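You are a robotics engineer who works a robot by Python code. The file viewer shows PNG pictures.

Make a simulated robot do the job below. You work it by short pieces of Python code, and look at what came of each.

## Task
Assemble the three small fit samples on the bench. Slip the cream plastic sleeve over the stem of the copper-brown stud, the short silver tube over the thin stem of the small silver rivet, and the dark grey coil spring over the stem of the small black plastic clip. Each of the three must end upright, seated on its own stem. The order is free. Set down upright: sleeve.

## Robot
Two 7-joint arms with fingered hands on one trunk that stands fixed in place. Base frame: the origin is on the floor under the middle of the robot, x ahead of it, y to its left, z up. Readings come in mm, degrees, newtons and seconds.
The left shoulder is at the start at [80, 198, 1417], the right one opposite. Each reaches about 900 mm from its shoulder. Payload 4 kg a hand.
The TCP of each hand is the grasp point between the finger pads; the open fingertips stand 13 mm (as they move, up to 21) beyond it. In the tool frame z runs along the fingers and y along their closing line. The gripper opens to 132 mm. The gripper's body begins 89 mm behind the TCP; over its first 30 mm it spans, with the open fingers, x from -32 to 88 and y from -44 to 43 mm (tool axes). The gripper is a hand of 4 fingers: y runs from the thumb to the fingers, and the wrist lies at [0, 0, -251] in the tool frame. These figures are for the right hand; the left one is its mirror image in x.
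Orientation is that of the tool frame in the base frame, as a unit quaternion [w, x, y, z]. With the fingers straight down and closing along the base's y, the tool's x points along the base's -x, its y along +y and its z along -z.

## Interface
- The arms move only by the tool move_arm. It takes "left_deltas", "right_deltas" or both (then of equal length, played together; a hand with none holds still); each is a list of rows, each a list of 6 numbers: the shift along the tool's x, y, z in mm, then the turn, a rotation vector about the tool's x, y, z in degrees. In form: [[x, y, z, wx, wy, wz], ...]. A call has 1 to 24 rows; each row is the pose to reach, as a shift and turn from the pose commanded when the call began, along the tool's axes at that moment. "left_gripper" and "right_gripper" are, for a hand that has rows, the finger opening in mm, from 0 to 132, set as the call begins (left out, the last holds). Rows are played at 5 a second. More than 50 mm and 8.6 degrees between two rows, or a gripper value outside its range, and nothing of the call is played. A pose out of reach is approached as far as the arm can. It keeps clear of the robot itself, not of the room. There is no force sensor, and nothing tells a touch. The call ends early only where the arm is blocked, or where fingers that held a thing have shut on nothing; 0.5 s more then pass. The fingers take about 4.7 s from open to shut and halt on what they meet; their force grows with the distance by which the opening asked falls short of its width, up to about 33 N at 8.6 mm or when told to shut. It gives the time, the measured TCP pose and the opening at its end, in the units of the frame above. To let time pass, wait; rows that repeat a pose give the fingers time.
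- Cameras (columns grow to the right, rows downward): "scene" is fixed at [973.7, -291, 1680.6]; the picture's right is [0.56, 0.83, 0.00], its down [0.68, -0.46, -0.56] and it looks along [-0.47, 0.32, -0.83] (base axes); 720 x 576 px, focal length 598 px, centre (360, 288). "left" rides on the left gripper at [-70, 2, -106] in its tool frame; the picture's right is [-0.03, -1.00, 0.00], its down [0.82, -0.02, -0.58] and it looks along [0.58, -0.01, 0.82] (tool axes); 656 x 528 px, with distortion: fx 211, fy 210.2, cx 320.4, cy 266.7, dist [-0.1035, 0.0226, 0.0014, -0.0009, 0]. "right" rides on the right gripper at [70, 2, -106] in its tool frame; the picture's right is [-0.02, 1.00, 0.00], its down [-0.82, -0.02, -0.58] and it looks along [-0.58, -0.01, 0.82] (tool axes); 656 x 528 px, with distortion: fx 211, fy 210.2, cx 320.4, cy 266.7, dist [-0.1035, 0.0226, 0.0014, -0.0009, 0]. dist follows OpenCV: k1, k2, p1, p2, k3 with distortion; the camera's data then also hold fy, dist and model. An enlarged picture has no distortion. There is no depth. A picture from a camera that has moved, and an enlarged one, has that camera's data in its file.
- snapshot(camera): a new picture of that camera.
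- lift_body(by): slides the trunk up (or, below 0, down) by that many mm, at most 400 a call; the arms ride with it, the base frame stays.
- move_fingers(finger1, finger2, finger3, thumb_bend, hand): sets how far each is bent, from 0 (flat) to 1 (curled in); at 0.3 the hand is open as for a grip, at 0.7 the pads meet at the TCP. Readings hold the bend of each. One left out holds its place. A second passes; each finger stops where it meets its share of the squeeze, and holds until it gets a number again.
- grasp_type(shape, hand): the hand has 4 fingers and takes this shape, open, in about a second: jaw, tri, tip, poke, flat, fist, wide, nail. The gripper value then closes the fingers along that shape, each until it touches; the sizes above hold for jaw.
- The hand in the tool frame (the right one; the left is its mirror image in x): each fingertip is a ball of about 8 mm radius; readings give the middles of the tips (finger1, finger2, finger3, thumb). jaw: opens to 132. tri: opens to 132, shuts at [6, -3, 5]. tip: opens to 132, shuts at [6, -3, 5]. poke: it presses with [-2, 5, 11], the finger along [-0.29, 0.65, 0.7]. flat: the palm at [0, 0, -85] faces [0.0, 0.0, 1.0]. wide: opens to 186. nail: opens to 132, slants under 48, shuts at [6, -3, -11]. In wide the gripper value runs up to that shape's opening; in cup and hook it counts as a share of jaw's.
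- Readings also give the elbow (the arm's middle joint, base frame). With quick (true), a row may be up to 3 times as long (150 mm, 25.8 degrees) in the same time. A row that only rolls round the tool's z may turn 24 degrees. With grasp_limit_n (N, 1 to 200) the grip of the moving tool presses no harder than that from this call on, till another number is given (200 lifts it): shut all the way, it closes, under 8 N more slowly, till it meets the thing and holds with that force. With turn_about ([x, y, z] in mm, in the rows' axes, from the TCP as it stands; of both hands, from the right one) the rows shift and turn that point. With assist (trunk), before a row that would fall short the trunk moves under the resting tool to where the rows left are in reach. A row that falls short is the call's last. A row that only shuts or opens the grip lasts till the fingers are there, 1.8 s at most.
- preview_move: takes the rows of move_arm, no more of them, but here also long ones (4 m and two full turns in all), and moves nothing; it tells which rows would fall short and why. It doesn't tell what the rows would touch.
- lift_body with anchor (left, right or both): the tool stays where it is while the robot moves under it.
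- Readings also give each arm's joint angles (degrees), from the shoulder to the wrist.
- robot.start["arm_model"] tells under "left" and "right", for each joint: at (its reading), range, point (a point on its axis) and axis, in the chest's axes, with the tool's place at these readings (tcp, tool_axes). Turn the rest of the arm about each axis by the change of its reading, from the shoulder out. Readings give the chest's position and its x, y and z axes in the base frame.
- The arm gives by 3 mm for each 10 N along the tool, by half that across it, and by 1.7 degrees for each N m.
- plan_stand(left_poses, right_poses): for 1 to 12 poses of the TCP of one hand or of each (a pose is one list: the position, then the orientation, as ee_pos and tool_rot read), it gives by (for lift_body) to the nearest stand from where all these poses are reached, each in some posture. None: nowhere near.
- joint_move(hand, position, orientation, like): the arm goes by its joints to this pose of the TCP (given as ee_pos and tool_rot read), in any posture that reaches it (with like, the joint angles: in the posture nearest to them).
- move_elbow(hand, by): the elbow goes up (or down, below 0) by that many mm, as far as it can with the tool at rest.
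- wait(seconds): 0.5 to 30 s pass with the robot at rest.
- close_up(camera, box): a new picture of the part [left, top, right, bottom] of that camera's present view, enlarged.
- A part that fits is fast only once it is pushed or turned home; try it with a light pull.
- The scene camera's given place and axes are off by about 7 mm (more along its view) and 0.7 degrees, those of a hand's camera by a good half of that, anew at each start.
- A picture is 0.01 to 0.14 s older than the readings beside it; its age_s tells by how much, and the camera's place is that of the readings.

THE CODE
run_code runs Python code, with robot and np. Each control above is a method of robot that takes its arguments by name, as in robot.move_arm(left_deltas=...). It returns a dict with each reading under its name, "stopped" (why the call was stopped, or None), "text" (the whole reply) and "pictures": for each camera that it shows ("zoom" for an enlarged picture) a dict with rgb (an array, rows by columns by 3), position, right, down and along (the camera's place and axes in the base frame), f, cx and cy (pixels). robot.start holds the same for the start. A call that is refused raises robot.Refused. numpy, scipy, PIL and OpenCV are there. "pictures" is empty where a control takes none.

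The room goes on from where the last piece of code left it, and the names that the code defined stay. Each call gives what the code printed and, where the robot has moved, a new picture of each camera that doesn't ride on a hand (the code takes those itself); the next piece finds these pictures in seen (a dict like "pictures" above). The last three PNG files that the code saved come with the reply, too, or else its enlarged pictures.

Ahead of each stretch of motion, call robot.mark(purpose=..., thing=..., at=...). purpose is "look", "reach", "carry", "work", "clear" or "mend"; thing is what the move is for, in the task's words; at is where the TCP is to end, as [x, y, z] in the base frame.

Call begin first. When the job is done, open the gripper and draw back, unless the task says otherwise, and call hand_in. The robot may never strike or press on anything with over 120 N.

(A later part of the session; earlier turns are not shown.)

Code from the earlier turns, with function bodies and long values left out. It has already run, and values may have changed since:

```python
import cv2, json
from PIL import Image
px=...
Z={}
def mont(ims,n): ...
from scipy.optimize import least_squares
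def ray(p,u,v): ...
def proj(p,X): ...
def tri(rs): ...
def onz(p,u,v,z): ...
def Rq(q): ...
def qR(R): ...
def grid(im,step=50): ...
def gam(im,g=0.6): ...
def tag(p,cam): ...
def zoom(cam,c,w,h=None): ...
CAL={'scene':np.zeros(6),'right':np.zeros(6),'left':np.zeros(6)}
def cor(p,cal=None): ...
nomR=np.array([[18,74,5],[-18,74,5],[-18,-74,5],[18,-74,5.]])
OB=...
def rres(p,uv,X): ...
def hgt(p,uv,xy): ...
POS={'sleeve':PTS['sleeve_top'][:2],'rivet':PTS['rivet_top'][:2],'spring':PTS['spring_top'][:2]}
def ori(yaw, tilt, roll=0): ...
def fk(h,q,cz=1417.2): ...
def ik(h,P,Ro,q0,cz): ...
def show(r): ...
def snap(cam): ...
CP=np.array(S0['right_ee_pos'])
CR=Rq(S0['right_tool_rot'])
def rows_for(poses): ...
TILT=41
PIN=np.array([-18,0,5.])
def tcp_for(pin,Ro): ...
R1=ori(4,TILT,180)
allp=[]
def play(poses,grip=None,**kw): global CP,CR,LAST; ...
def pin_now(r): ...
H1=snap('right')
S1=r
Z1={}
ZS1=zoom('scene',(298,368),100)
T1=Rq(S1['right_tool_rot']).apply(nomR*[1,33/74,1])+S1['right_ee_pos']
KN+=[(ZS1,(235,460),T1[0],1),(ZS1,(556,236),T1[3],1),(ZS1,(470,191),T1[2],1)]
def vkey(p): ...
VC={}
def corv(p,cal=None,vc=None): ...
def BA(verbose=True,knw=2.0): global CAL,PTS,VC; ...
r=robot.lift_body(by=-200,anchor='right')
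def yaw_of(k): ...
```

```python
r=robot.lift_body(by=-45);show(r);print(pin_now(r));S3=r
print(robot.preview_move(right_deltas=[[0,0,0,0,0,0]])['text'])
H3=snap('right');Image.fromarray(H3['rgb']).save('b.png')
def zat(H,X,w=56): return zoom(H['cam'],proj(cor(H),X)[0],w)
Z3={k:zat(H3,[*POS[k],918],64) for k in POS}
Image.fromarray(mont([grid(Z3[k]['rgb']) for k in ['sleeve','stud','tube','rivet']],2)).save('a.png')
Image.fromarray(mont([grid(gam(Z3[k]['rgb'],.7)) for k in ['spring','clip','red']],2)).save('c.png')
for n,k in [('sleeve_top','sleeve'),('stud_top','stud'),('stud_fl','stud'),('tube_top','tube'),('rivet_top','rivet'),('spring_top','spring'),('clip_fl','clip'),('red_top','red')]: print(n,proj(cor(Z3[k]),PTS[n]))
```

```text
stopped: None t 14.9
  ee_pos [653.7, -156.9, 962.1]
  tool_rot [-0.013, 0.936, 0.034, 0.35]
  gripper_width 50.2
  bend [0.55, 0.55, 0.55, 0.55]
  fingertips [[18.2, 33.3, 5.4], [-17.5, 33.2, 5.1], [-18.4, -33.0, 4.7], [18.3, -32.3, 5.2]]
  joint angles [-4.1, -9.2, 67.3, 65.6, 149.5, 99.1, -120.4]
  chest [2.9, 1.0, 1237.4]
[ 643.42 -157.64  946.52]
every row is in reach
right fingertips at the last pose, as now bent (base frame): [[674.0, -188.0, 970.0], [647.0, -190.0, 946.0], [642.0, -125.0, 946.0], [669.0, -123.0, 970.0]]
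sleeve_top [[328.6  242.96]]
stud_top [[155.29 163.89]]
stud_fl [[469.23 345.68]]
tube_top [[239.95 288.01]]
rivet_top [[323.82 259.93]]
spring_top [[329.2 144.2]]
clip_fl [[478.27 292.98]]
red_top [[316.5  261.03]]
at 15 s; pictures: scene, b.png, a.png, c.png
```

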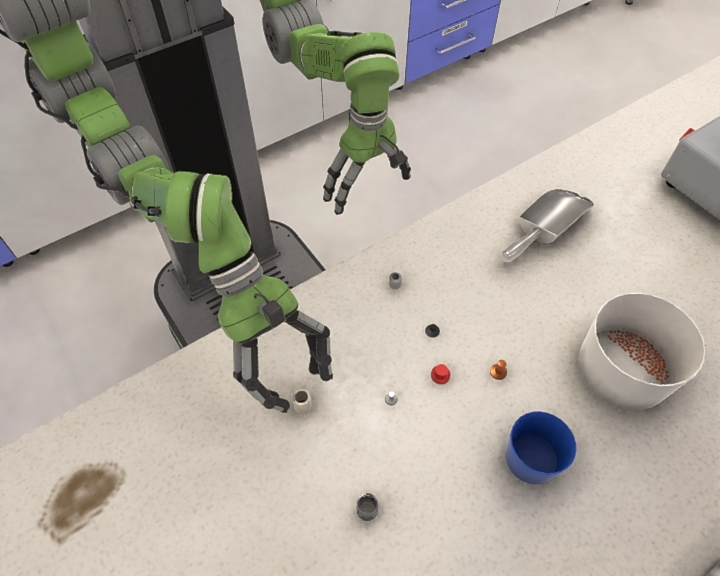

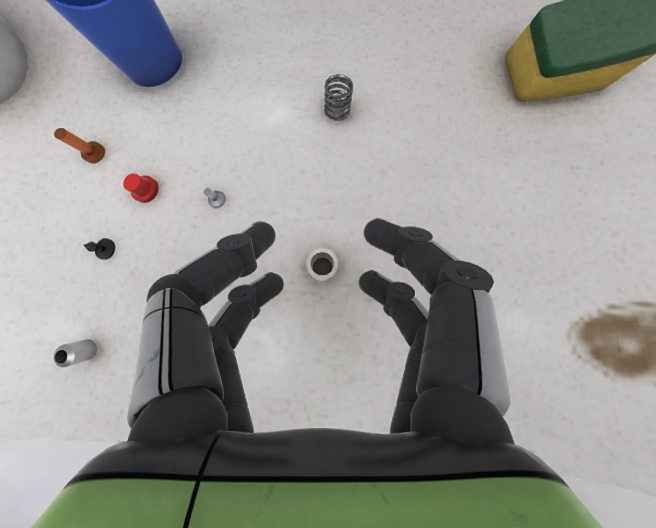

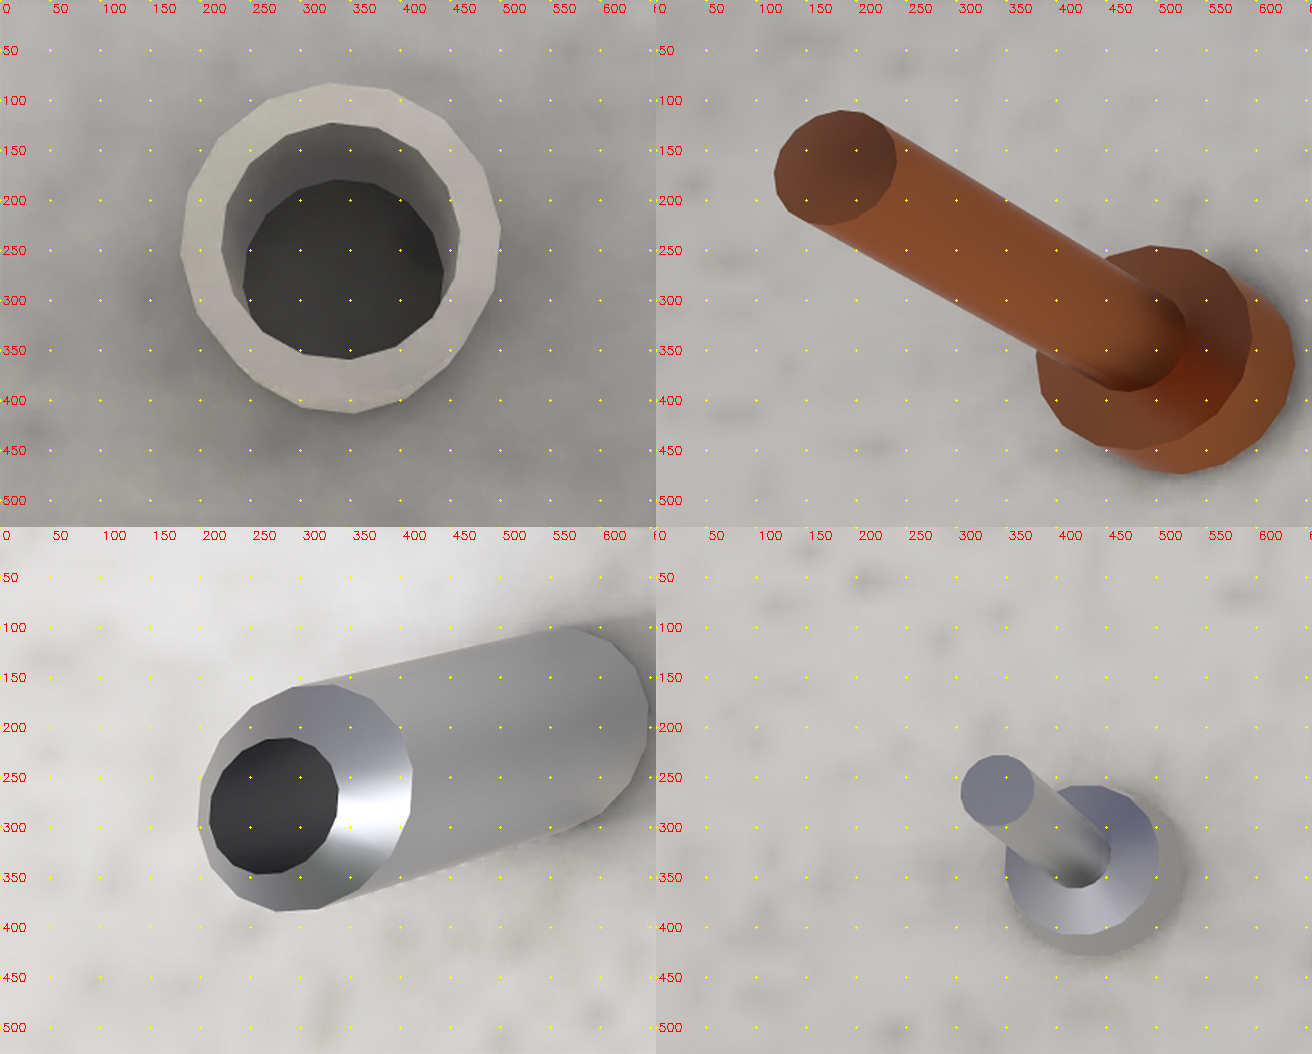

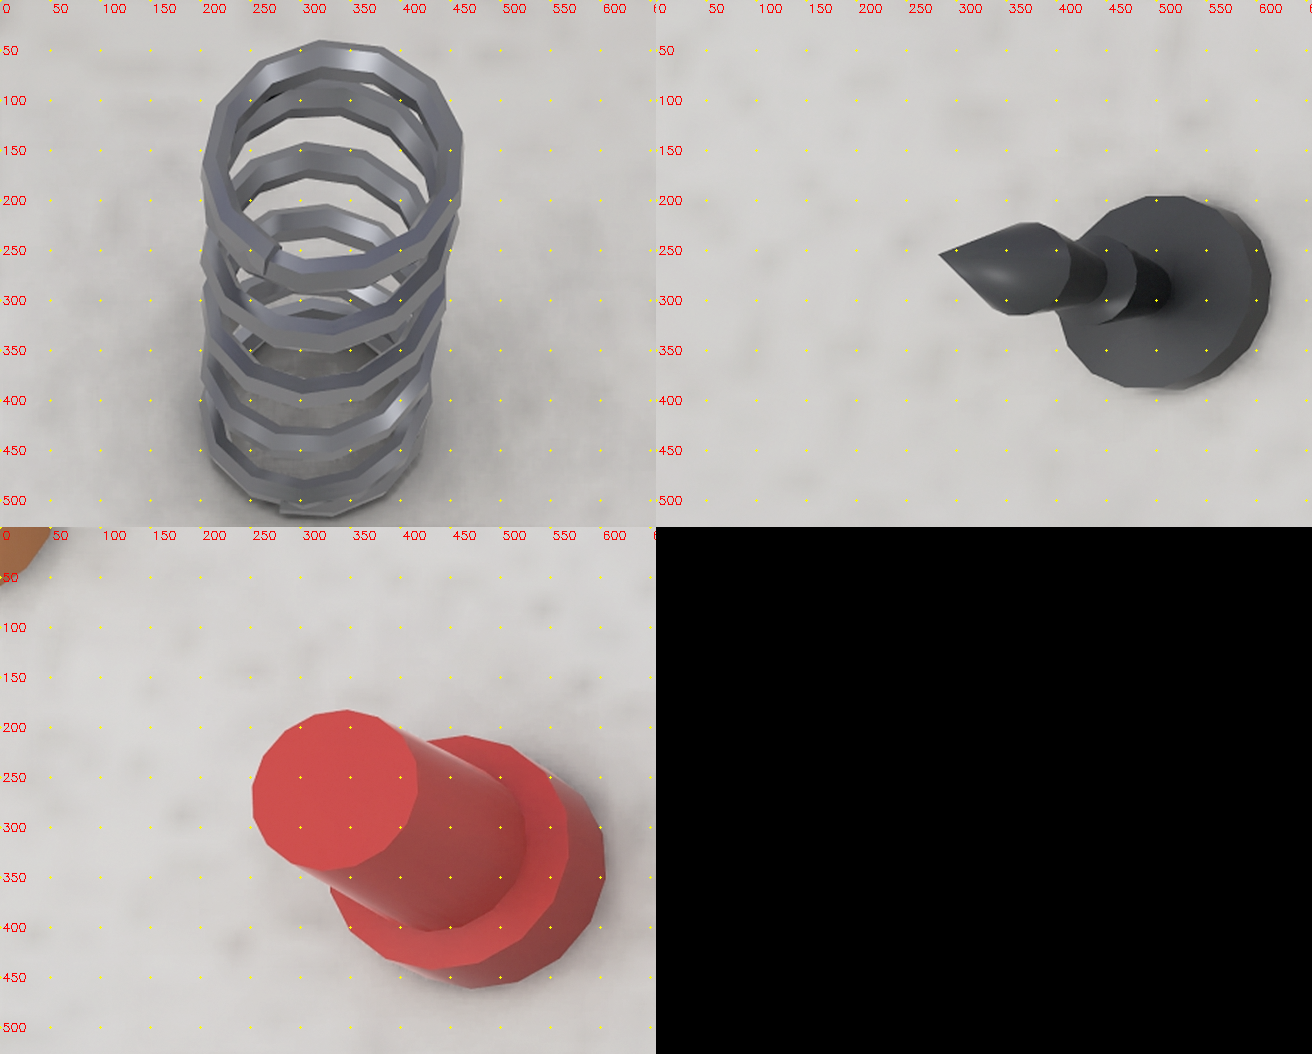

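```python
for n,k,uv in [('sleeve_top','sleeve',(341,241)),('stud_top','stud',(179.5,167.5)),('stud_fl','stud',(488,347)),('tube_top','tube',(274,279)),('rivet_top','rivet',(341.5,263.5)),('spring_top','spring',(333,158)),('clip_fl','clip',(497,292)),('red_top','red',(335,263))]:
    OB[n].append((Z3[k],uv))
BA(knw=2)
def dia(p,w,X): q=corv(p);return w/q['f']*((X-q['position'])@q['along'])
print('sleeve',dia(Z3['sleeve'],321,PTS['sleeve_top']),dia(Z3['sleeve'],239,PTS['sleeve_top']),dia(Z['sleeve'],215,PTS['sleeve_top']),dia(Z1['sleeve'],293,PTS['sleeve_top']))
print('stud',dia(Z['stud'],105,PTS['stud_top']),dia(Z['stud'],206,PTS['stud_fl']))
print('tube',dia(Z['tube'],154,PTS['tube_top']),dia(Z['tube'],92,PTS['tube_top']))
print('rivet',dia(Z['rivet'],63,PTS['rivet_top']),dia(Z['rivet'],155,PTS['rivet_top']-[0,0,18]))
print('spring',dia(Z['spring'],260,PTS['spring_top']),'clip',dia(Z['clip'],177,PTS['clip_fl']))
print('bench',hgt(Z['sleeve'],(373,363),PTS['sleeve_top']),hgt(Z3['stud'],(533,375),PTS['stud_top']),hgt(Z3['clip'],(516,295),PTS['clip_fl']),hgt(Z3['red'],(489,347),PTS['red_top']))
zz=zoom('right',(322,268),150);im=gam(zz['rgb'],.7).copy();q=cor(zz)
T=Rq(S3['right_tool_rot']).apply(nomR*[1,33/74,1])+S3['right_ee_pos']
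for t,w in zip(T,proj(q,T)):
    cv2.circle(im,(int(w[0]),int(w[1])),int(8*q['f']/((t-q['position'])@q['along'])),(255,0,0),1)
Image.fromarray(im).save('a.png')
```

```text
{'scene': array([ 7.43,  2.  , 11.77,  0.06,  0.42,  0.32]), 'right': array([ 0.34, -5.71,  1.89, -0.28, -0.1 ,  0.04]), 'left': array([-2.18, -4.81,  6.8 ,  0.1 , -0.06, -0.09])} cost 12.221261755436911
[3.13 2.94 2.23 0.19 0.21 0.12 0.7  0.63 0.91 0.1  0.12 0.16 1.4  1.14 1.46 0.39 0.38 0.33]
[array([-0.03,  0.02,  0.  , -0.02, -0.01, -0.05]), array([-0.25, -0.26, -0.14, -0.02, -0.07,  0.01]), array([ 0.22,  0.46,  0.03, -0.02,  0.06,  0.04])]
sleeve_top [ 659.77 -157.22  931.21] [0.59 0.51 0.99] [0.07, 0.06, 0.17, 0.11]
rivet_top [720.65 -52.3  919.43] [0.7  0.73 1.09] [0.08, 0.06, 0.04, 0.12]
spring_top [ 822.64 -164.24  930.36] [1.   0.84 1.14] [0.04, 0.07, 0.1]
stud_top [773.59  97.55 929.34] [0.92 1.25 1.3 ] [0.07, 0.06, 0.05]
stud_fl [773.67  97.71 905.23] [0.93 1.25 1.36] [0.05, 0.1, 0.08]
tube_top [567.85  67.52 921.64] [0.84 1.   1.43] [0.03, 0.13, 0.1]
clip_fl [667.61  62.62 903.46] [0.74 1.02 1.36] [0.04, 0.02, 0.06]
red_top [730.7   26.69 919.28] [0.77 0.97 1.25] [0.01, 0.02, 0.02]
[1.28, 1.36, 1.64, 1.94, 0.44, 0.16, 0.63, 0.74, 1.28, 1.46, 0.72, 1.3, 0.42, 0.16, 1.19, 1.27, 1.26]
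sleeve 23.979345367361155 17.85378050716298 23.82028012753281 23.95213463793952
stud 12.087287644248558 24.285691766130732
tube 19.7000281968719 11.768848013715681
rivet 7.11495035202574 17.825878529970197
spring 26.017865918219247 clip 21.834428609172626
bench [ 659.71 -157.38  900.44] [773.54  97.58 900.53] [667.5   62.63 900.83] [730.72  26.68 900.37]
at 15 s; pictures: a.png
```

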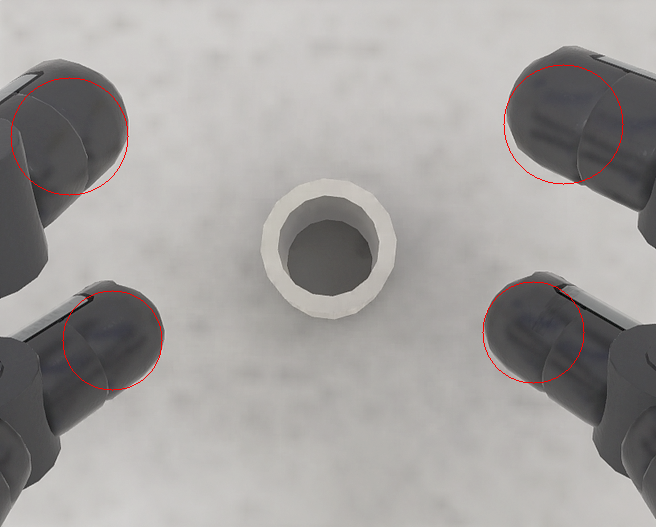

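```python
ZB=900.5
POS.update(sleeve=PTS['sleeve_top'][:2],rivet=PTS['rivet_top'][:2],spring=PTS['spring_top'][:2],stud=PTS['stud_top'][:2],tube=PTS['tube_top'][:2],clip=PTS['clip_fl'][:2],red=PTS['red_top'][:2])
KN+=[(zz,uv,t,.8) for uv,t in zip([(565,112),(533,326),(115,335),(72,123)],T)]
CP=CP+[0,0,-45]
robot.mark(purpose='reach',thing='cream plastic sleeve',at=[669,-156,936])
tgt=tcp_for([659.3,-157.1,920.5],R1)
r=play([(CP+(tgt-CP)*s,R1) for s in [.25,.55,.8,.95,1]],grip=36);S4=r
def overlay(r,w=120,pts=[],c=(322,272)):
    zz=zoom('right',c,w);im=gam(zz['rgb'],.7).copy();q=cor(zz)
    T=Rq(r['right_tool_rot']).apply(r['right_fingertips'])+r['right_ee_pos']
    for t,w in zip(T,proj(q,T)):
        cv2.circle(im,(int(w[0]),int(w[1])),int(8*q['f']/((t-q['position'])@q['along'])),(255,0,0),1)
        cv2.circle(im,(int(w[0]),int(w[1])),2,(255,0,0),1)
    for t in pts:
        w=proj(q,t)[0];cv2.drawMarker(im,(int(w[0]),int(w[1])),(0,255,0),0,10,1)
    return zz,grid(im)
Z4,im=overlay(r,pts=[PTS['sleeve_top']]);Image.fromarray(im).save('a.png')
Image.fromarray(gam(zoom('scene',(302,398),90)['rgb'],.7)).save('b.png')
```

```text
stopped: None t 16.3
  ee_pos [669.4, -157.0, 937.6]
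  tool_rot [-0.013, 0.936, 0.034, 0.35]
  gripper_width 36.9
  bend [0.59, 0.59, 0.59, 0.59]
  fingertips [[17.8, 25.1, 4.6], [-18.1, 25.8, 4.9], [-18.7, -25.4, 5.3], [18.9, -25.7, 5.0]]
  joint angles [-3.9, -6.7, 63.1, 63.3, 151.9, 94.0, -118.4]
  chest [3.2, 1.0, 1237.4]
  err [-0.18 -0.62  1.52] [ 0.03 -0.    0.17] pin [ 659.12 -157.74  922.02]
at 16 s; pictures: scene, a.png, b.png
```

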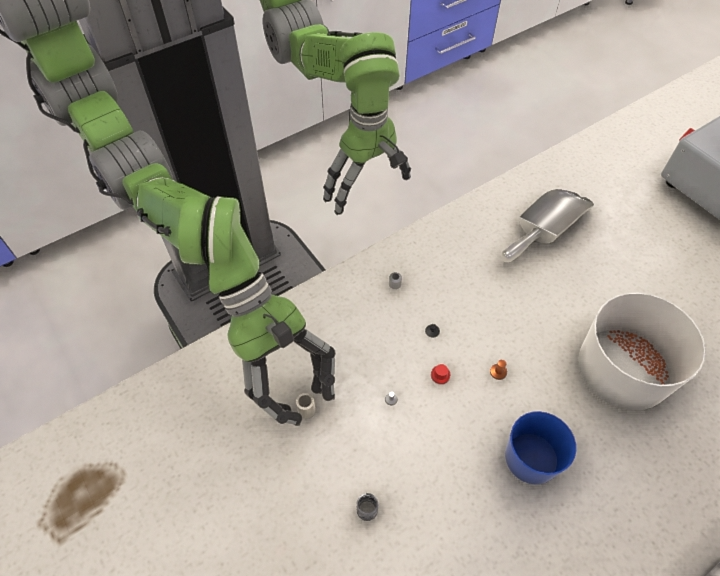

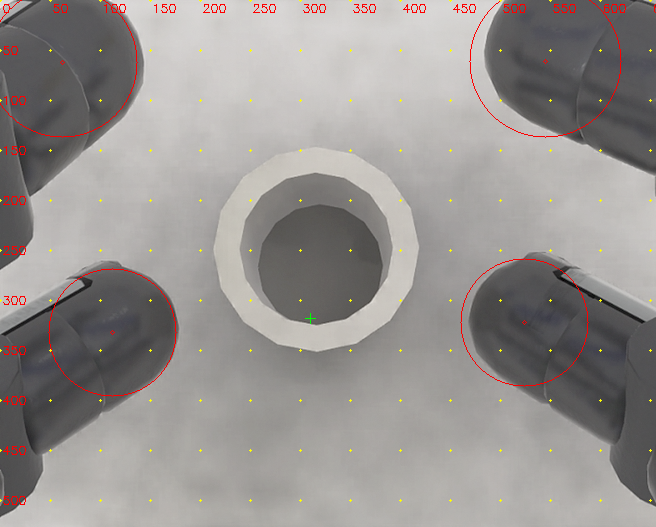

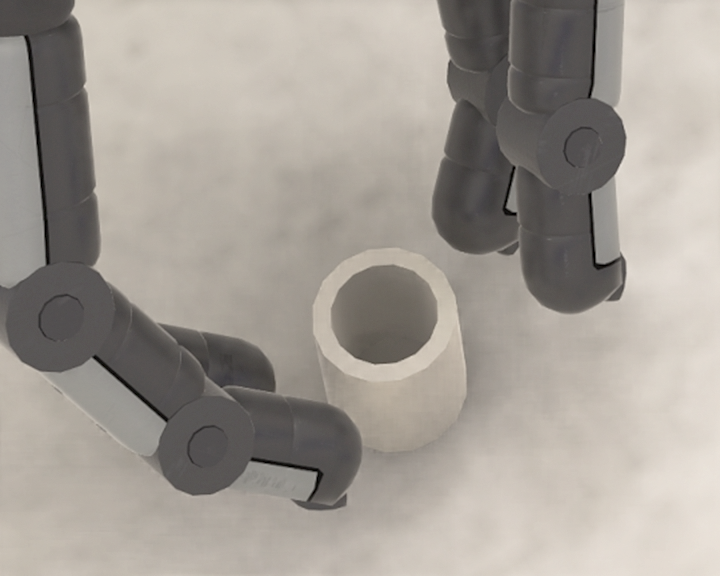

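```python
ZS4=zoom('scene',(302,398),90)
print(tri([ray(cor(ZS4),384.5,314.5),ray(cor(Z4),316,249)]), onz(cor(ZS4),384.5,314.5,931.2),onz(cor(Z4),316,249,931.2))
ims=[]
for k in ['stud','tube','rivet','spring','clip','red']:
    a=zoom('scene',px[k],60)['rgb'];b=Z[k]['rgb']
    ims.append(cv2.resize(np.dstack([a[...,1],b[...,1],b[...,1]]),(480,384)))
Image.fromarray(mont(ims,3)).save('a.png')
Image.fromarray(snap('right')['rgb']).save('b.png')
print(r['text'])
```

```text
(array([ 667.94, -157.07,  931.8 ]), [np.float64(0.4260328259314818), np.float64(0.42603282593138797)]) [ 667.8  -156.56  931.2 ] [ 667.87 -157.46  931.2 ]
time: 16.3
left_ee_pos: [349.2, 168.3, 876.7]
left_tool_rot: [-0.001, 0.0, 1.0, 0.0]
left_gripper_width: 131.7
left_shape: jaw
left_bend: [0.3, 0.3, 0.3, 0.3]
left_fingertips: [[-17.5, 74.3, 5.0], [17.6, 74.3, 5.3], [18.2, -73.9, 5.1], [-18.4, -74.6, 4.6]]
left_joint angles: [-6.2, -55.2, 87.7, 85.1, 107.5, 162.1, -156.3]
left_elbow: [65.7, 199.3, 1017.9]
right_ee_pos: [669.4, -157.0, 937.6]
right_tool_rot: [-0.013, 0.936, 0.034, 0.35]
right_gripper_width: 36.9
right_shape: jaw
right_bend: [0.59, 0.59, 0.59, 0.59]
right_fingertips: [[17.8, 25.1, 4.6], [-18.1, 25.8, 4.9], [-18.7, -25.4, 5.3], [18.9, -25.7, 5.0]]
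right_joint angles: [-3.9, -6.7, 63.1, 63.3, 151.9, 94.0, -118.4]
right_elbow: [219.0, -188.8, 1009.9]
right joints allow a turn about the tool's z of: [290.0, -50.0]
trunk travel left (down, up): [-646.0, 194.0]
chest position: [3.2, 1.0, 1237.4]
chest axes: [[1.0, 0.0, -0.0015], [0.0, 1.0, -0.0001], [0.0015, 0.0001, 1.0]]
at 16 s; pictures: a.png, b.png
```

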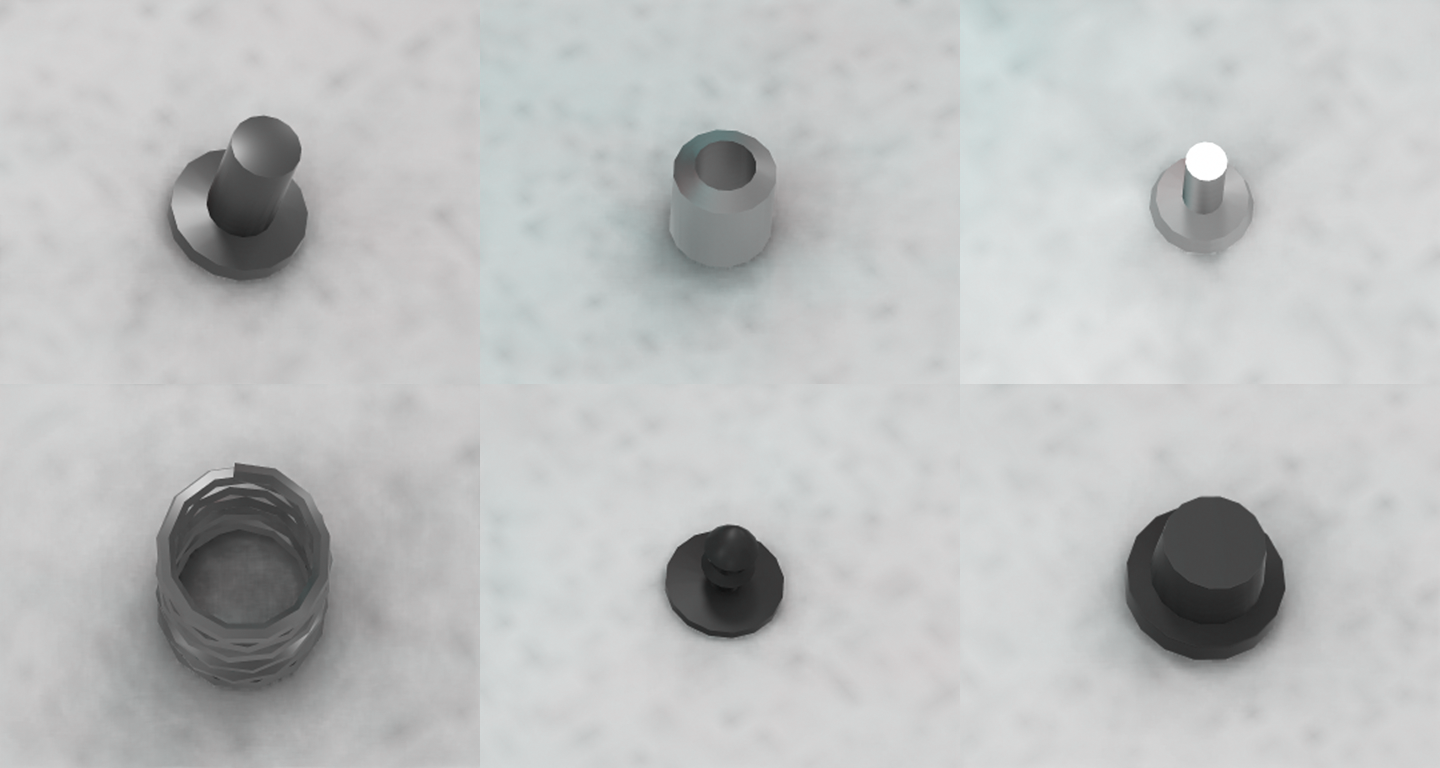

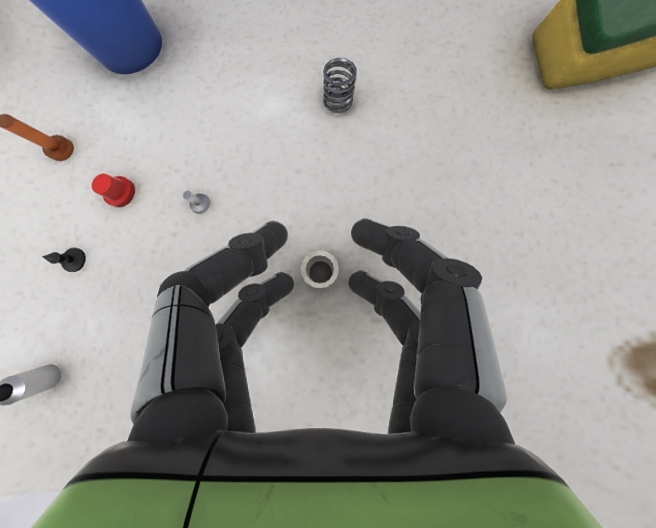

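```python
robot.mark(purpose='reach',thing='cream plastic sleeve',at=[678,-156,936])
CP=CP+np.array([-0.6,-0.6,1.3])   # commanded pose was re-based by the trunk move
tgt=CP+np.array([8.4,0.9,-1.2])
r=play([(CP+(tgt-CP)*s,R1) for s in [.35,.75,1]]);S5=r
Z5,im=overlay(r,pts=[[667.87,-157.46,931.2]]);Image.fromarray(im).save('a.png')
ZS5=zoom('scene',(302,398),90)
Image.fromarray(gam(ZS5['rgb'],.7)).save('b.png')
```

```text
stopped: None t 17.3
  ee_pos [677.9, -157.2, 935.8]
  tool_rot [-0.013, 0.936, 0.034, 0.35]
  gripper_width 37.0
  bend [0.59, 0.59, 0.59, 0.59]
  fingertips [[17.8, 25.1, 4.6], [-18.1, 25.8, 4.9], [-18.7, -25.4, 5.3], [18.9, -25.7, 5.0]]
  joint angles [-3.9, -4.6, 62.0, 61.7, 152.3, 93.2, -118.1]
  chest [3.3, 0.9, 1237.4]
  err [ 0.52 -1.12 -0.38] [ 0.03 -0.    0.17] pin [ 667.62 -157.94  920.22]
at 17 s; pictures: scene, a.png, b.png
```

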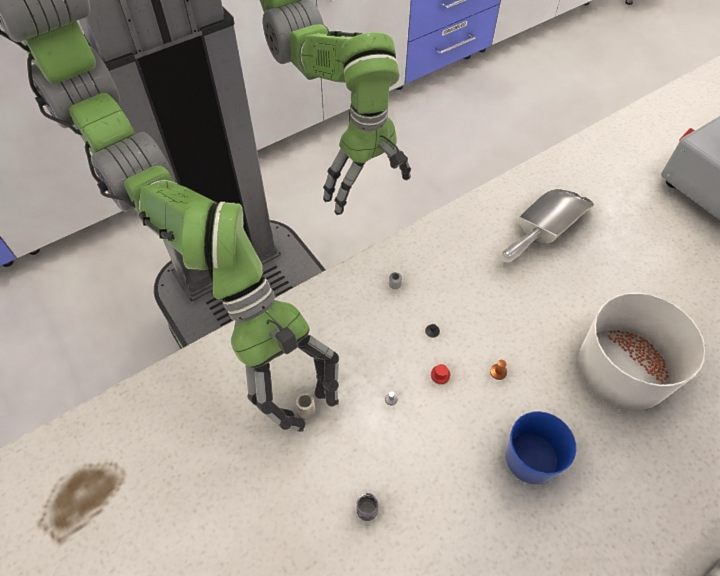

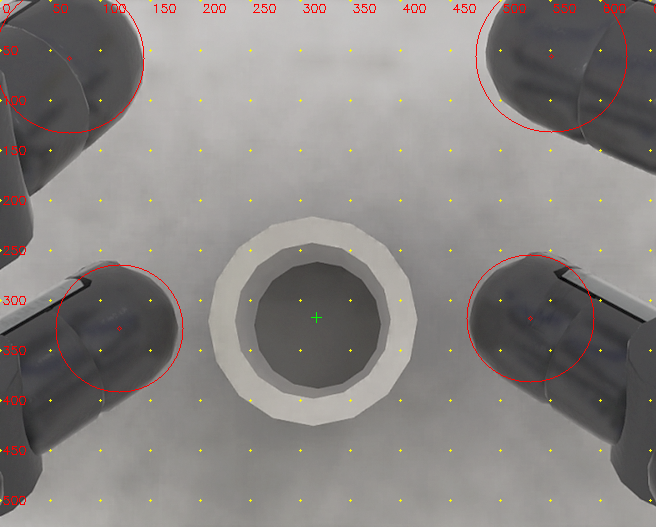

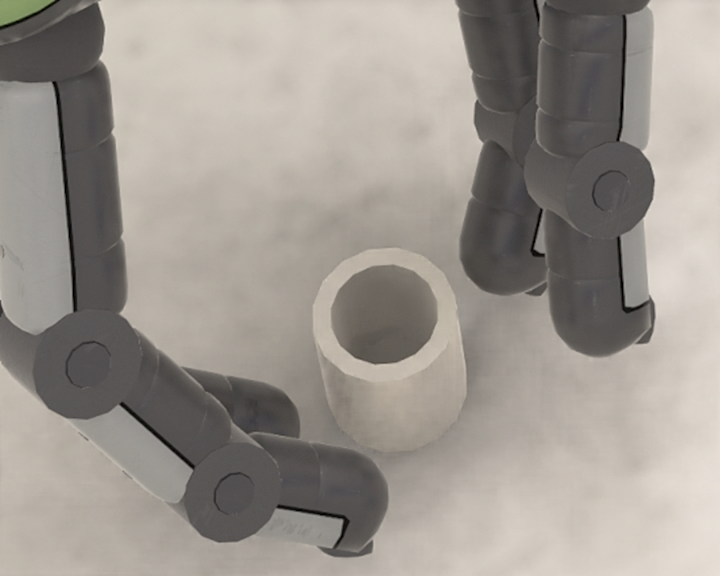

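```python
tgt=CP+np.array([-0.1,1.0,0])
r=play([(tgt,R1)]*2,grip=17,grasp_limit_n=7);S6=r
Z6,im=overlay(r,pts=[[667.87,-157.46,931.2]]);Image.fromarray(im).save('a.png')
ZS6=zoom('scene',(302,398),90)
Image.fromarray(gam(ZS6['rgb'],.7)).save('b.png')
print([l for l in r['text'].split('\n') if not l.startswith(('left_','right_','chest'))])
```

```text
stopped: None t 18.2
  ee_pos [676.6, -155.6, 936.5]
  tool_rot [-0.012, 0.935, 0.034, 0.352]
  gripper_width 22.6
  bend [0.64, 0.63, 0.63, 0.63]
  fingertips [[18.1, 16.7, 4.5], [-17.7, 19.0, 5.2], [-18.1, -18.5, 4.6], [17.9, -16.9, 4.0]]
  joint angles [-4.0, -4.6, 62.0, 61.7, 152.2, 93.2, -118.0]
  chest [3.3, 1.0, 1237.4]
  err [-0.68 -0.52  0.32] [-0.07 -0.26  0.13] pin [ 666.39 -156.36  920.87]
['time: 18.2', "right joints allow a turn about the tool's z of: [290.0, -50.0]", 'trunk travel left (down, up): [-646.0, 194.0]']
at 18 s; pictures: scene, a.png, b.png
```

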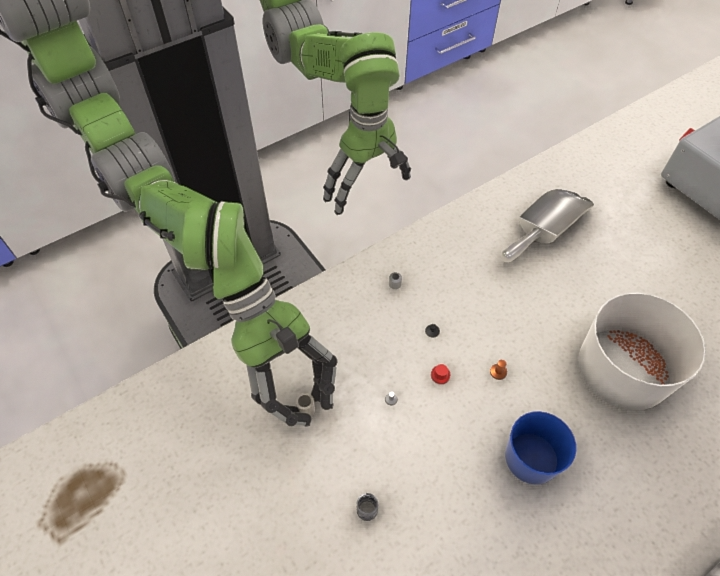

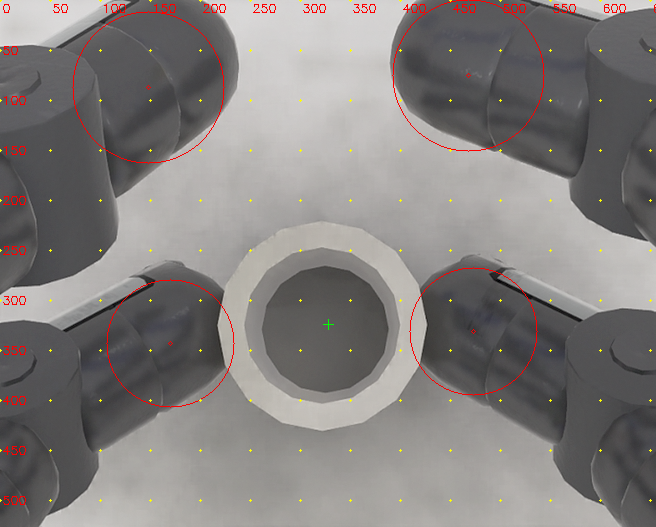

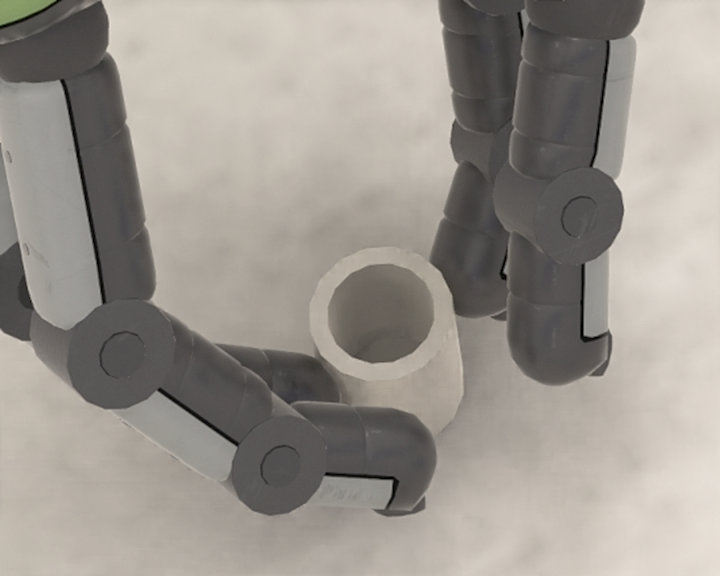

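```python
def pin_cmd(): return CP+CR.apply(PIN)
YAW=4.
def sm(s): s=np.clip(s,0,1);return s*s*(3-2*s)
def arc(pin1,yaw1,ztop,n=16,a=.15,b=.9,up=.35,dn=.7):
    global YAW
    p0=pin_cmd();p1=np.array(pin1,float);out=[]
    for s in np.linspace(0,1,n+1)[1:]:
        h=sm((s-a)/(b-a))
        z=p0[2]+(ztop-p0[2])*sm(s/up)+(p1[2]-ztop)*sm((s-dn)/(1-dn))
        Ro=ori(YAW+(yaw1-YAW)*h,TILT,180)
        out.append((tcp_for([*(p0+(p1-p0)*h)[:2],z],Ro),Ro))
    return out
print(pin_cmd())
off=np.array([667.6,-157.4])-pin_cmd()[:2];print(off)
ys=yaw_of('stud')
poses=arc([*(POS['stud']-off),957],ys,968,n=18)
print(robot.preview_move(right_deltas=rows_for(poses))['text'])
robot.mark(purpose='carry',thing='cream plastic sleeve',at=[float(round(v)) for v in tcp_for([*POS['stud'],925.5],poses[-1][1])])
r=play(poses);YAW=ys;S7=r
Z7,im=overlay(r,w=64,c=(321,284),pts=[PTS['stud_top']]);Image.fromarray(im).save('a.png')
ZS7=zoom('scene',(503,360),70)
Image.fromarray(grid(gam(ZS7['rgb'],.7))).save('b.png')
```

```text
[ 667.  -155.8  920.6]
[ 0.6 -1.6]
every row is in reach
right fingertips at the last pose, as now bent (base frame): [[803.0, 96.0, 982.0], [779.0, 83.0, 958.0], [765.0, 116.0, 958.0], [791.0, 124.0, 982.0]]
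stopped: None t 22.8
  ee_pos [782.2, 103.2, 972.6]
  tool_rot [-0.07, 0.918, 0.186, 0.344]
  gripper_width 19.5
  bend [0.71, 0.64, 0.64, 0.65]
  fingertips [[17.9, 8.9, 0.3], [-17.9, 18.0, 4.8], [-18.9, -17.6, 5.2], [17.9, -10.9, 1.5]]
  joint angles [-23.3, 45.6, 31.0, 29.0, 158.7, 75.7, -111.0]
  chest [2.8, 2.1, 1239.2]
  err [-0.27  0.01  0.02] [ 0.06 -0.07 -0.16] pin [772.73  99.2  957.  ]
at 23 s; pictures: scene, a.png, b.png
```

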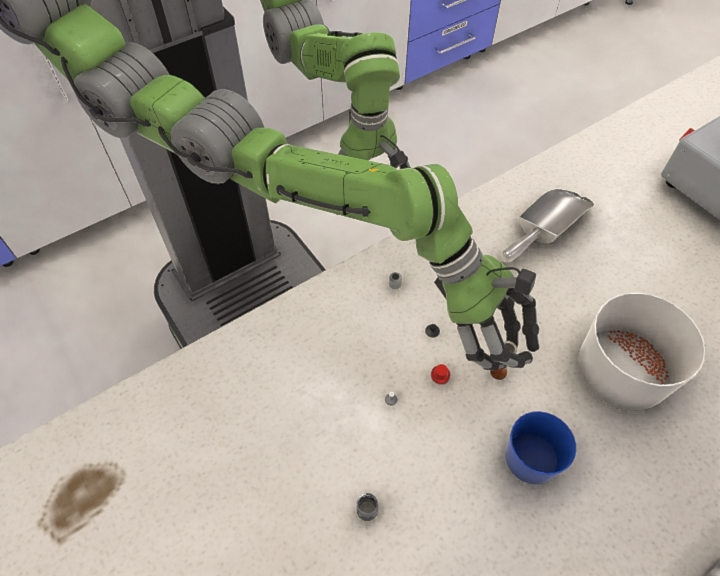

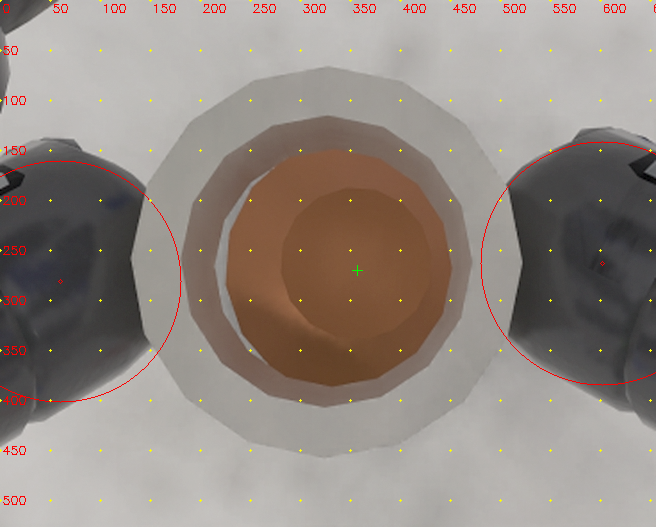

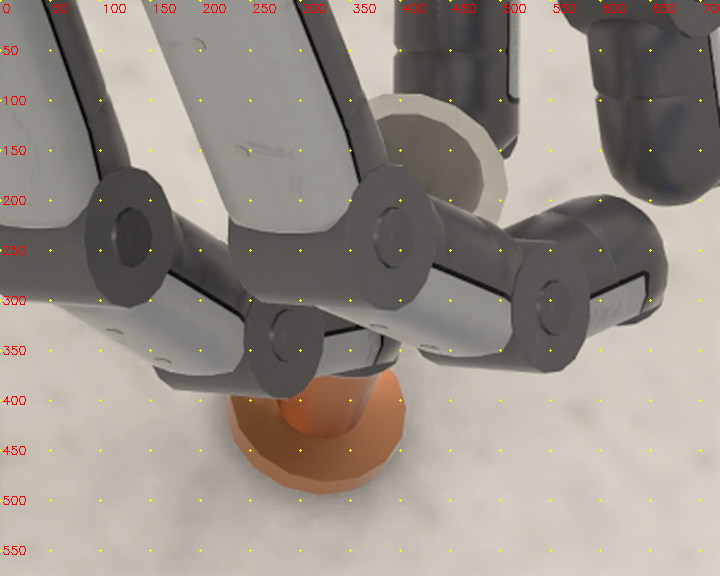

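```python
q=cor(Z7)
d=onz(q,356,263,929.3)-onz(q,333,268,936.9);print(d, onz(q,327,261.5,967.6)-onz(q,333,268,936.9))
p0=pin_cmd();xy=p0[:2]+d[:2]
def pins(lst): return [(tcp_for(p,CR),CR) for p in lst]
r=play(pins([[*xy,z] for z in [955.5,953,950,946,941,936,931.5,928,926,925.1]]));S8=r
Z8,im=overlay(r,w=64,c=(321,284),pts=[PTS['stud_top']]);Image.fromarray(im).save('a.png')
ZS8=zoom('scene',(503,366),70)
Image.fromarray(grid(gam(ZS8['rgb'],.7))).save('b.png')
Image.fromarray(snap('right')['rgb']).save('c.png')
```

```text
[ 1.1  -1.38 -7.6 ] [-0.01 -0.14 30.7 ]
stopped: None t 25.2
  ee_pos [781.7, 101.9, 943.3]
  tool_rot [-0.071, 0.917, 0.187, 0.345]
  gripper_width 20.1
  bend [0.71, 0.65, 0.65, 0.65]
  fingertips [[17.9, 8.9, 0.3], [-19.3, 17.0, 4.0], [-17.9, -17.8, 4.0], [17.9, -10.9, 1.5]]
  joint angles [-23.1, 45.0, 28.2, 29.0, 160.3, 71.5, -109.7]
  chest [2.3, 2.1, 1239.2]
  err [-1.87  0.08  2.62] [ 0.16 -0.2  -0.  ] pin [772.28  97.9  927.67]
at 25 s; pictures: scene, a.png, b.png, c.png
```

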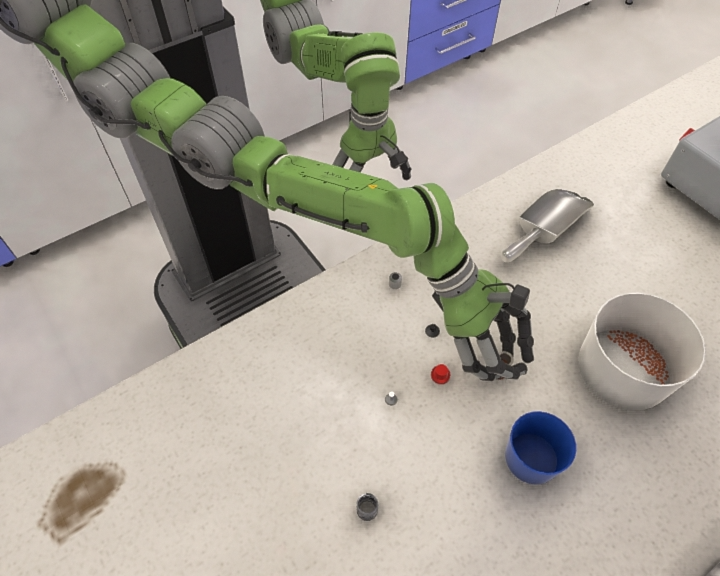

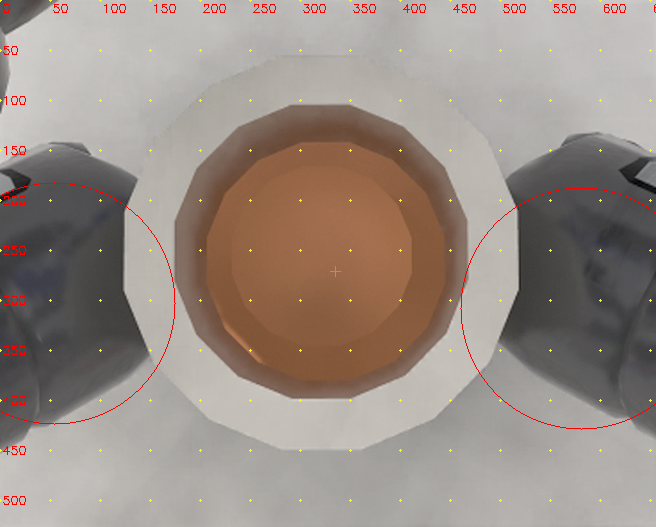

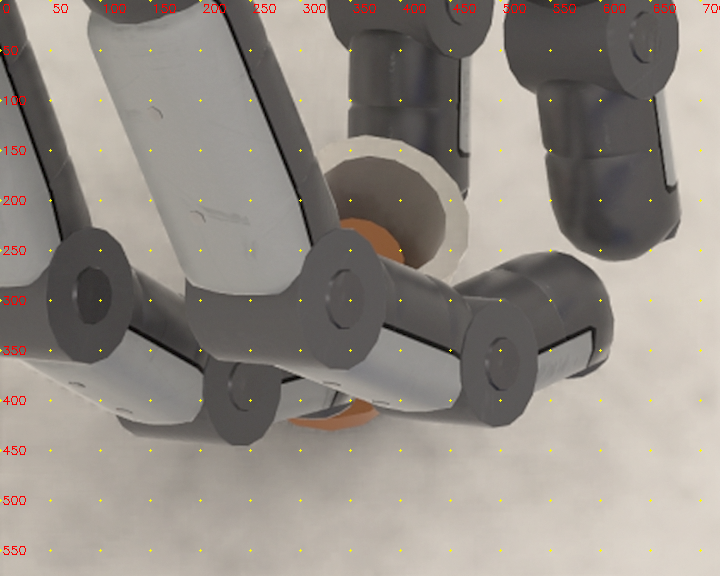

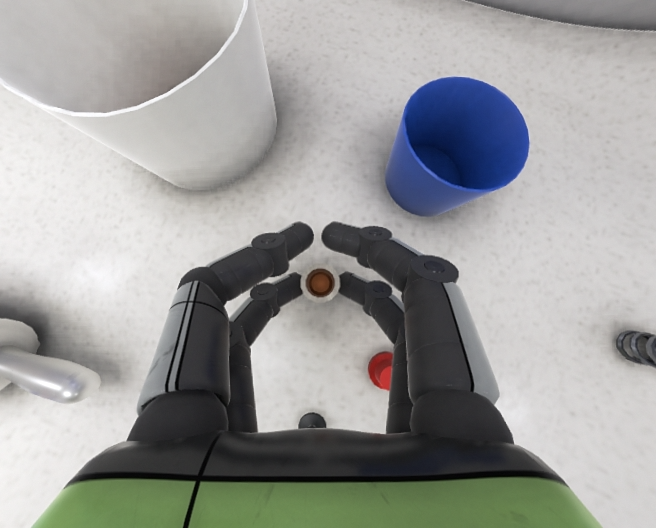

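```python
def circ(C,r,n=64):
    a=np.linspace(0,2*np.pi,n);return np.array(C)+np.stack([r*np.cos(a),r*np.sin(a),0*a],1)
def draw(p,items,g=.7):
    im=gam(p['rgb'],g).copy();q=cor(p)
    for C,rad,col in items:
        cv2.polylines(im,[np.round(proj(q,circ(C,rad))*16).astype(np.int32)],False,col,1,cv2.LINE_AA,4)
    return im
print(Z8['f'],cor(Z8)['position'],cor(Z7)['position'])
X=tri([ray(cor(Z8),321,252),ray(cor(ZS8),380,216)]);print(X)
X7=tri([ray(cor(Z7),327,261.5),ray(cor(ZS7),416,175)]);print(X7)
X=X[0];X7=X7[0]
it=[(X,12,(255,0,0)),(X,8.93,(255,0,0)),(PTS['stud_top'],6.05,(0,255,0)),(PTS['stud_fl'],12.15,(0,255,0)),([*POS['stud'],ZB],12.15,(0,255,255))]
it7=[(X7,12,(255,0,0)),(X7,8.93,(255,0,0))]+it[2:]
Image.fromarray(mont([draw(ZS7,it7),draw(ZS8,it)],2)).save('a.png')
Image.fromarray(mont([draw(Z7,it7),draw(Z8,it)],2)).save('b.png')
print(r['text'])
```

```text
2121.5 [ 772.57   95.   1068.81] [ 771.77   96.   1096.51]
(array([774.23,  98.55, 942.21]), [np.float64(0.04479069929268759), np.float64(0.044790699292565066)])
(array([772.92,  99.05, 968.01]), [np.float64(0.10762778453950583), np.float64(0.10762778453982638)])
time: 25.2
left_ee_pos: [349.2, 168.9, 877.0]
left_tool_rot: [-0.001, 0.0, 1.0, 0.0]
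left_gripper_width: 131.7
left_shape: jaw
left_bend: [0.3, 0.3, 0.3, 0.3]
left_fingertips: [[-17.5, 74.3, 5.0], [17.6, 74.3, 5.3], [18.2, -73.9, 5.1], [-18.4, -74.6, 4.6]]
left_joint angles: [-6.2, -55.2, 87.7, 85.2, 107.5, 162.1, -156.3]
left_elbow: [61.3, 196.4, 1019.5]
right_ee_pos: [781.7, 101.9, 943.3]
right_tool_rot: [-0.071, 0.917, 0.187, 0.345]
right_gripper_width: 20.1
right_shape: jaw
right_bend: [0.71, 0.65, 0.65, 0.65]
right_fingertips: [[17.9, 8.9, 0.3], [-19.3, 17.0, 4.0], [-17.9, -17.8, 4.0], [17.9, -10.9, 1.5]]
right_joint angles: [-23.1, 45.0, 28.2, 29.0, 160.3, 71.5, -109.7]
right_elbow: [344.8, -85.1, 1107.2]
right joints allow a turn about the tool's z of: [280.0, -60.0]
trunk travel left (down, up): [-646.0, 194.0]
chest position: [2.3, 2.1, 1239.2]
chest axes: [[1.0, 0.0, -0.0018], [0.0, 1.0, -0.0008], [0.0018, 0.0008, 1.0]]
at 25 s; pictures: a.png, b.png
```

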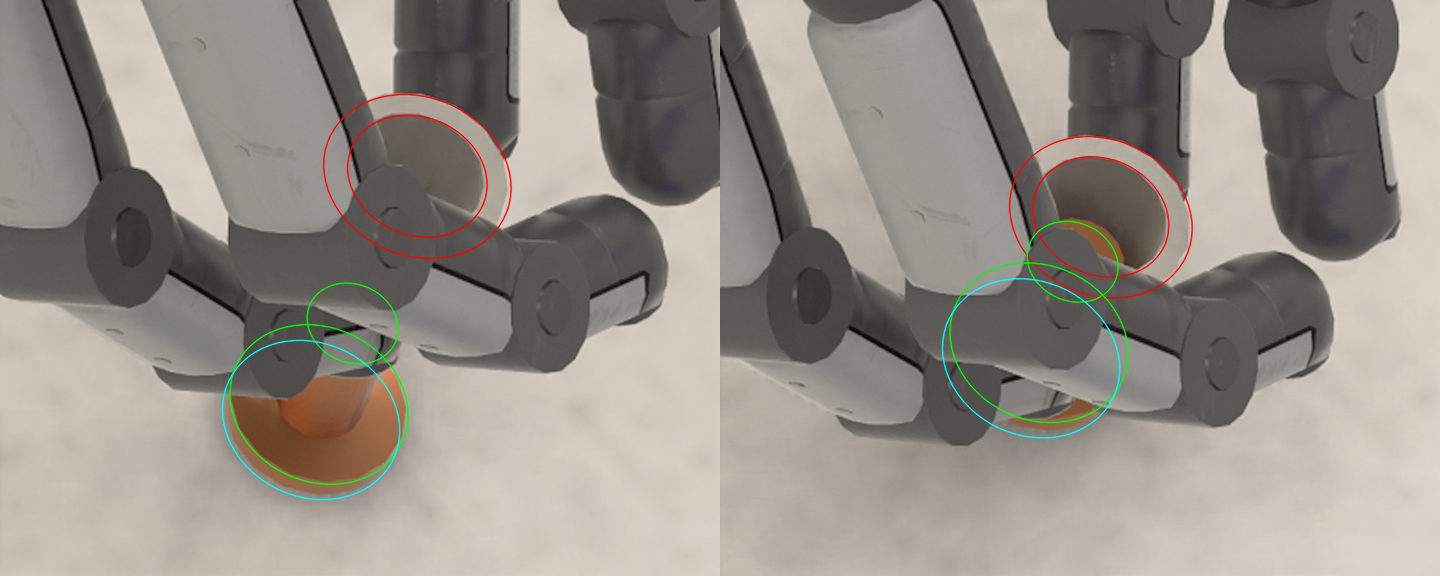

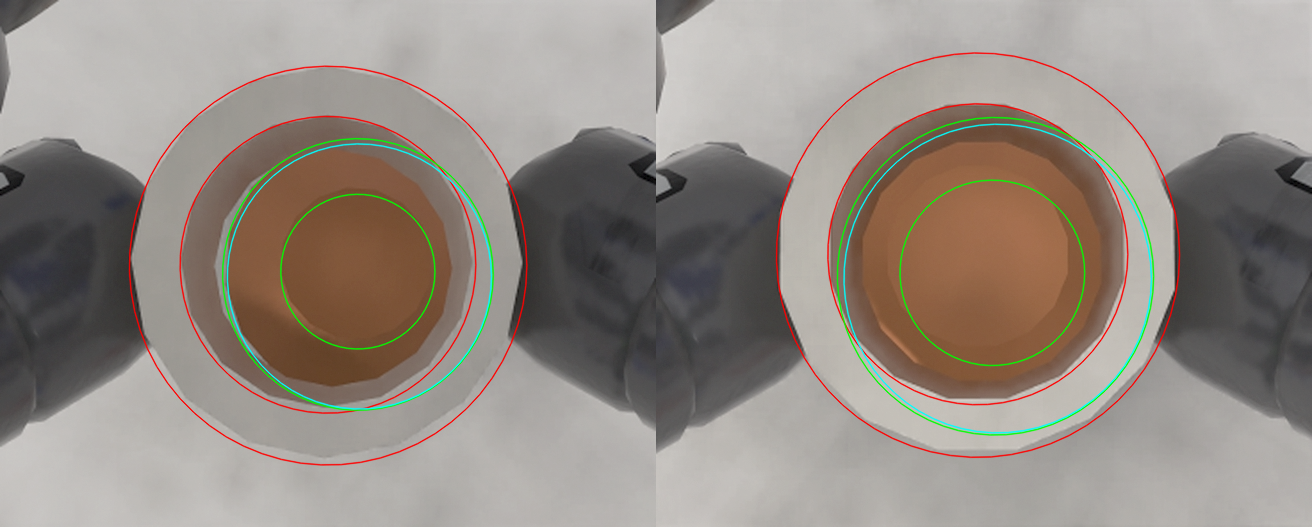

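```python
robot.mark(purpose='work',thing='cream plastic sleeve',at=[784,102,936])
p0=pin_cmd()
r=play(pins([p0+[0,0,-z] for z in [0,1,2,3,4,5,6]]),grip=14,grasp_limit_n=25);S9=r
Z9,im=overlay(r,w=64,c=(321,284),pts=[PTS['stud_top']]);Image.fromarray(im).save('a.png')
ZS9=zoom('scene',(503,366),70)
Image.fromarray(grid(draw(ZS9,it))).save('b.png')
```

```text
stopped: None t 27.3
  ee_pos [784.9, 101.1, 937.2]
  tool_rot [-0.07, 0.918, 0.186, 0.344]
  gripper_width 20.6
  bend [0.73, 0.66, 0.66, 0.66]
  fingertips [[17.8, 4.4, -1.1], [-18.1, 15.8, 4.1], [-17.9, -15.5, 3.4], [17.8, -7.7, -0.4]]
  joint angles [-23.1, 45.4, 27.1, 28.7, 160.6, 70.4, -109.4]
  chest [2.5, 2.1, 1239.2]
  err [ 1.33 -0.72  2.52] [ 0.06 -0.07 -0.16] pin [775.43  97.1  921.6 ]
at 27 s; pictures: scene, a.png, b.png
```

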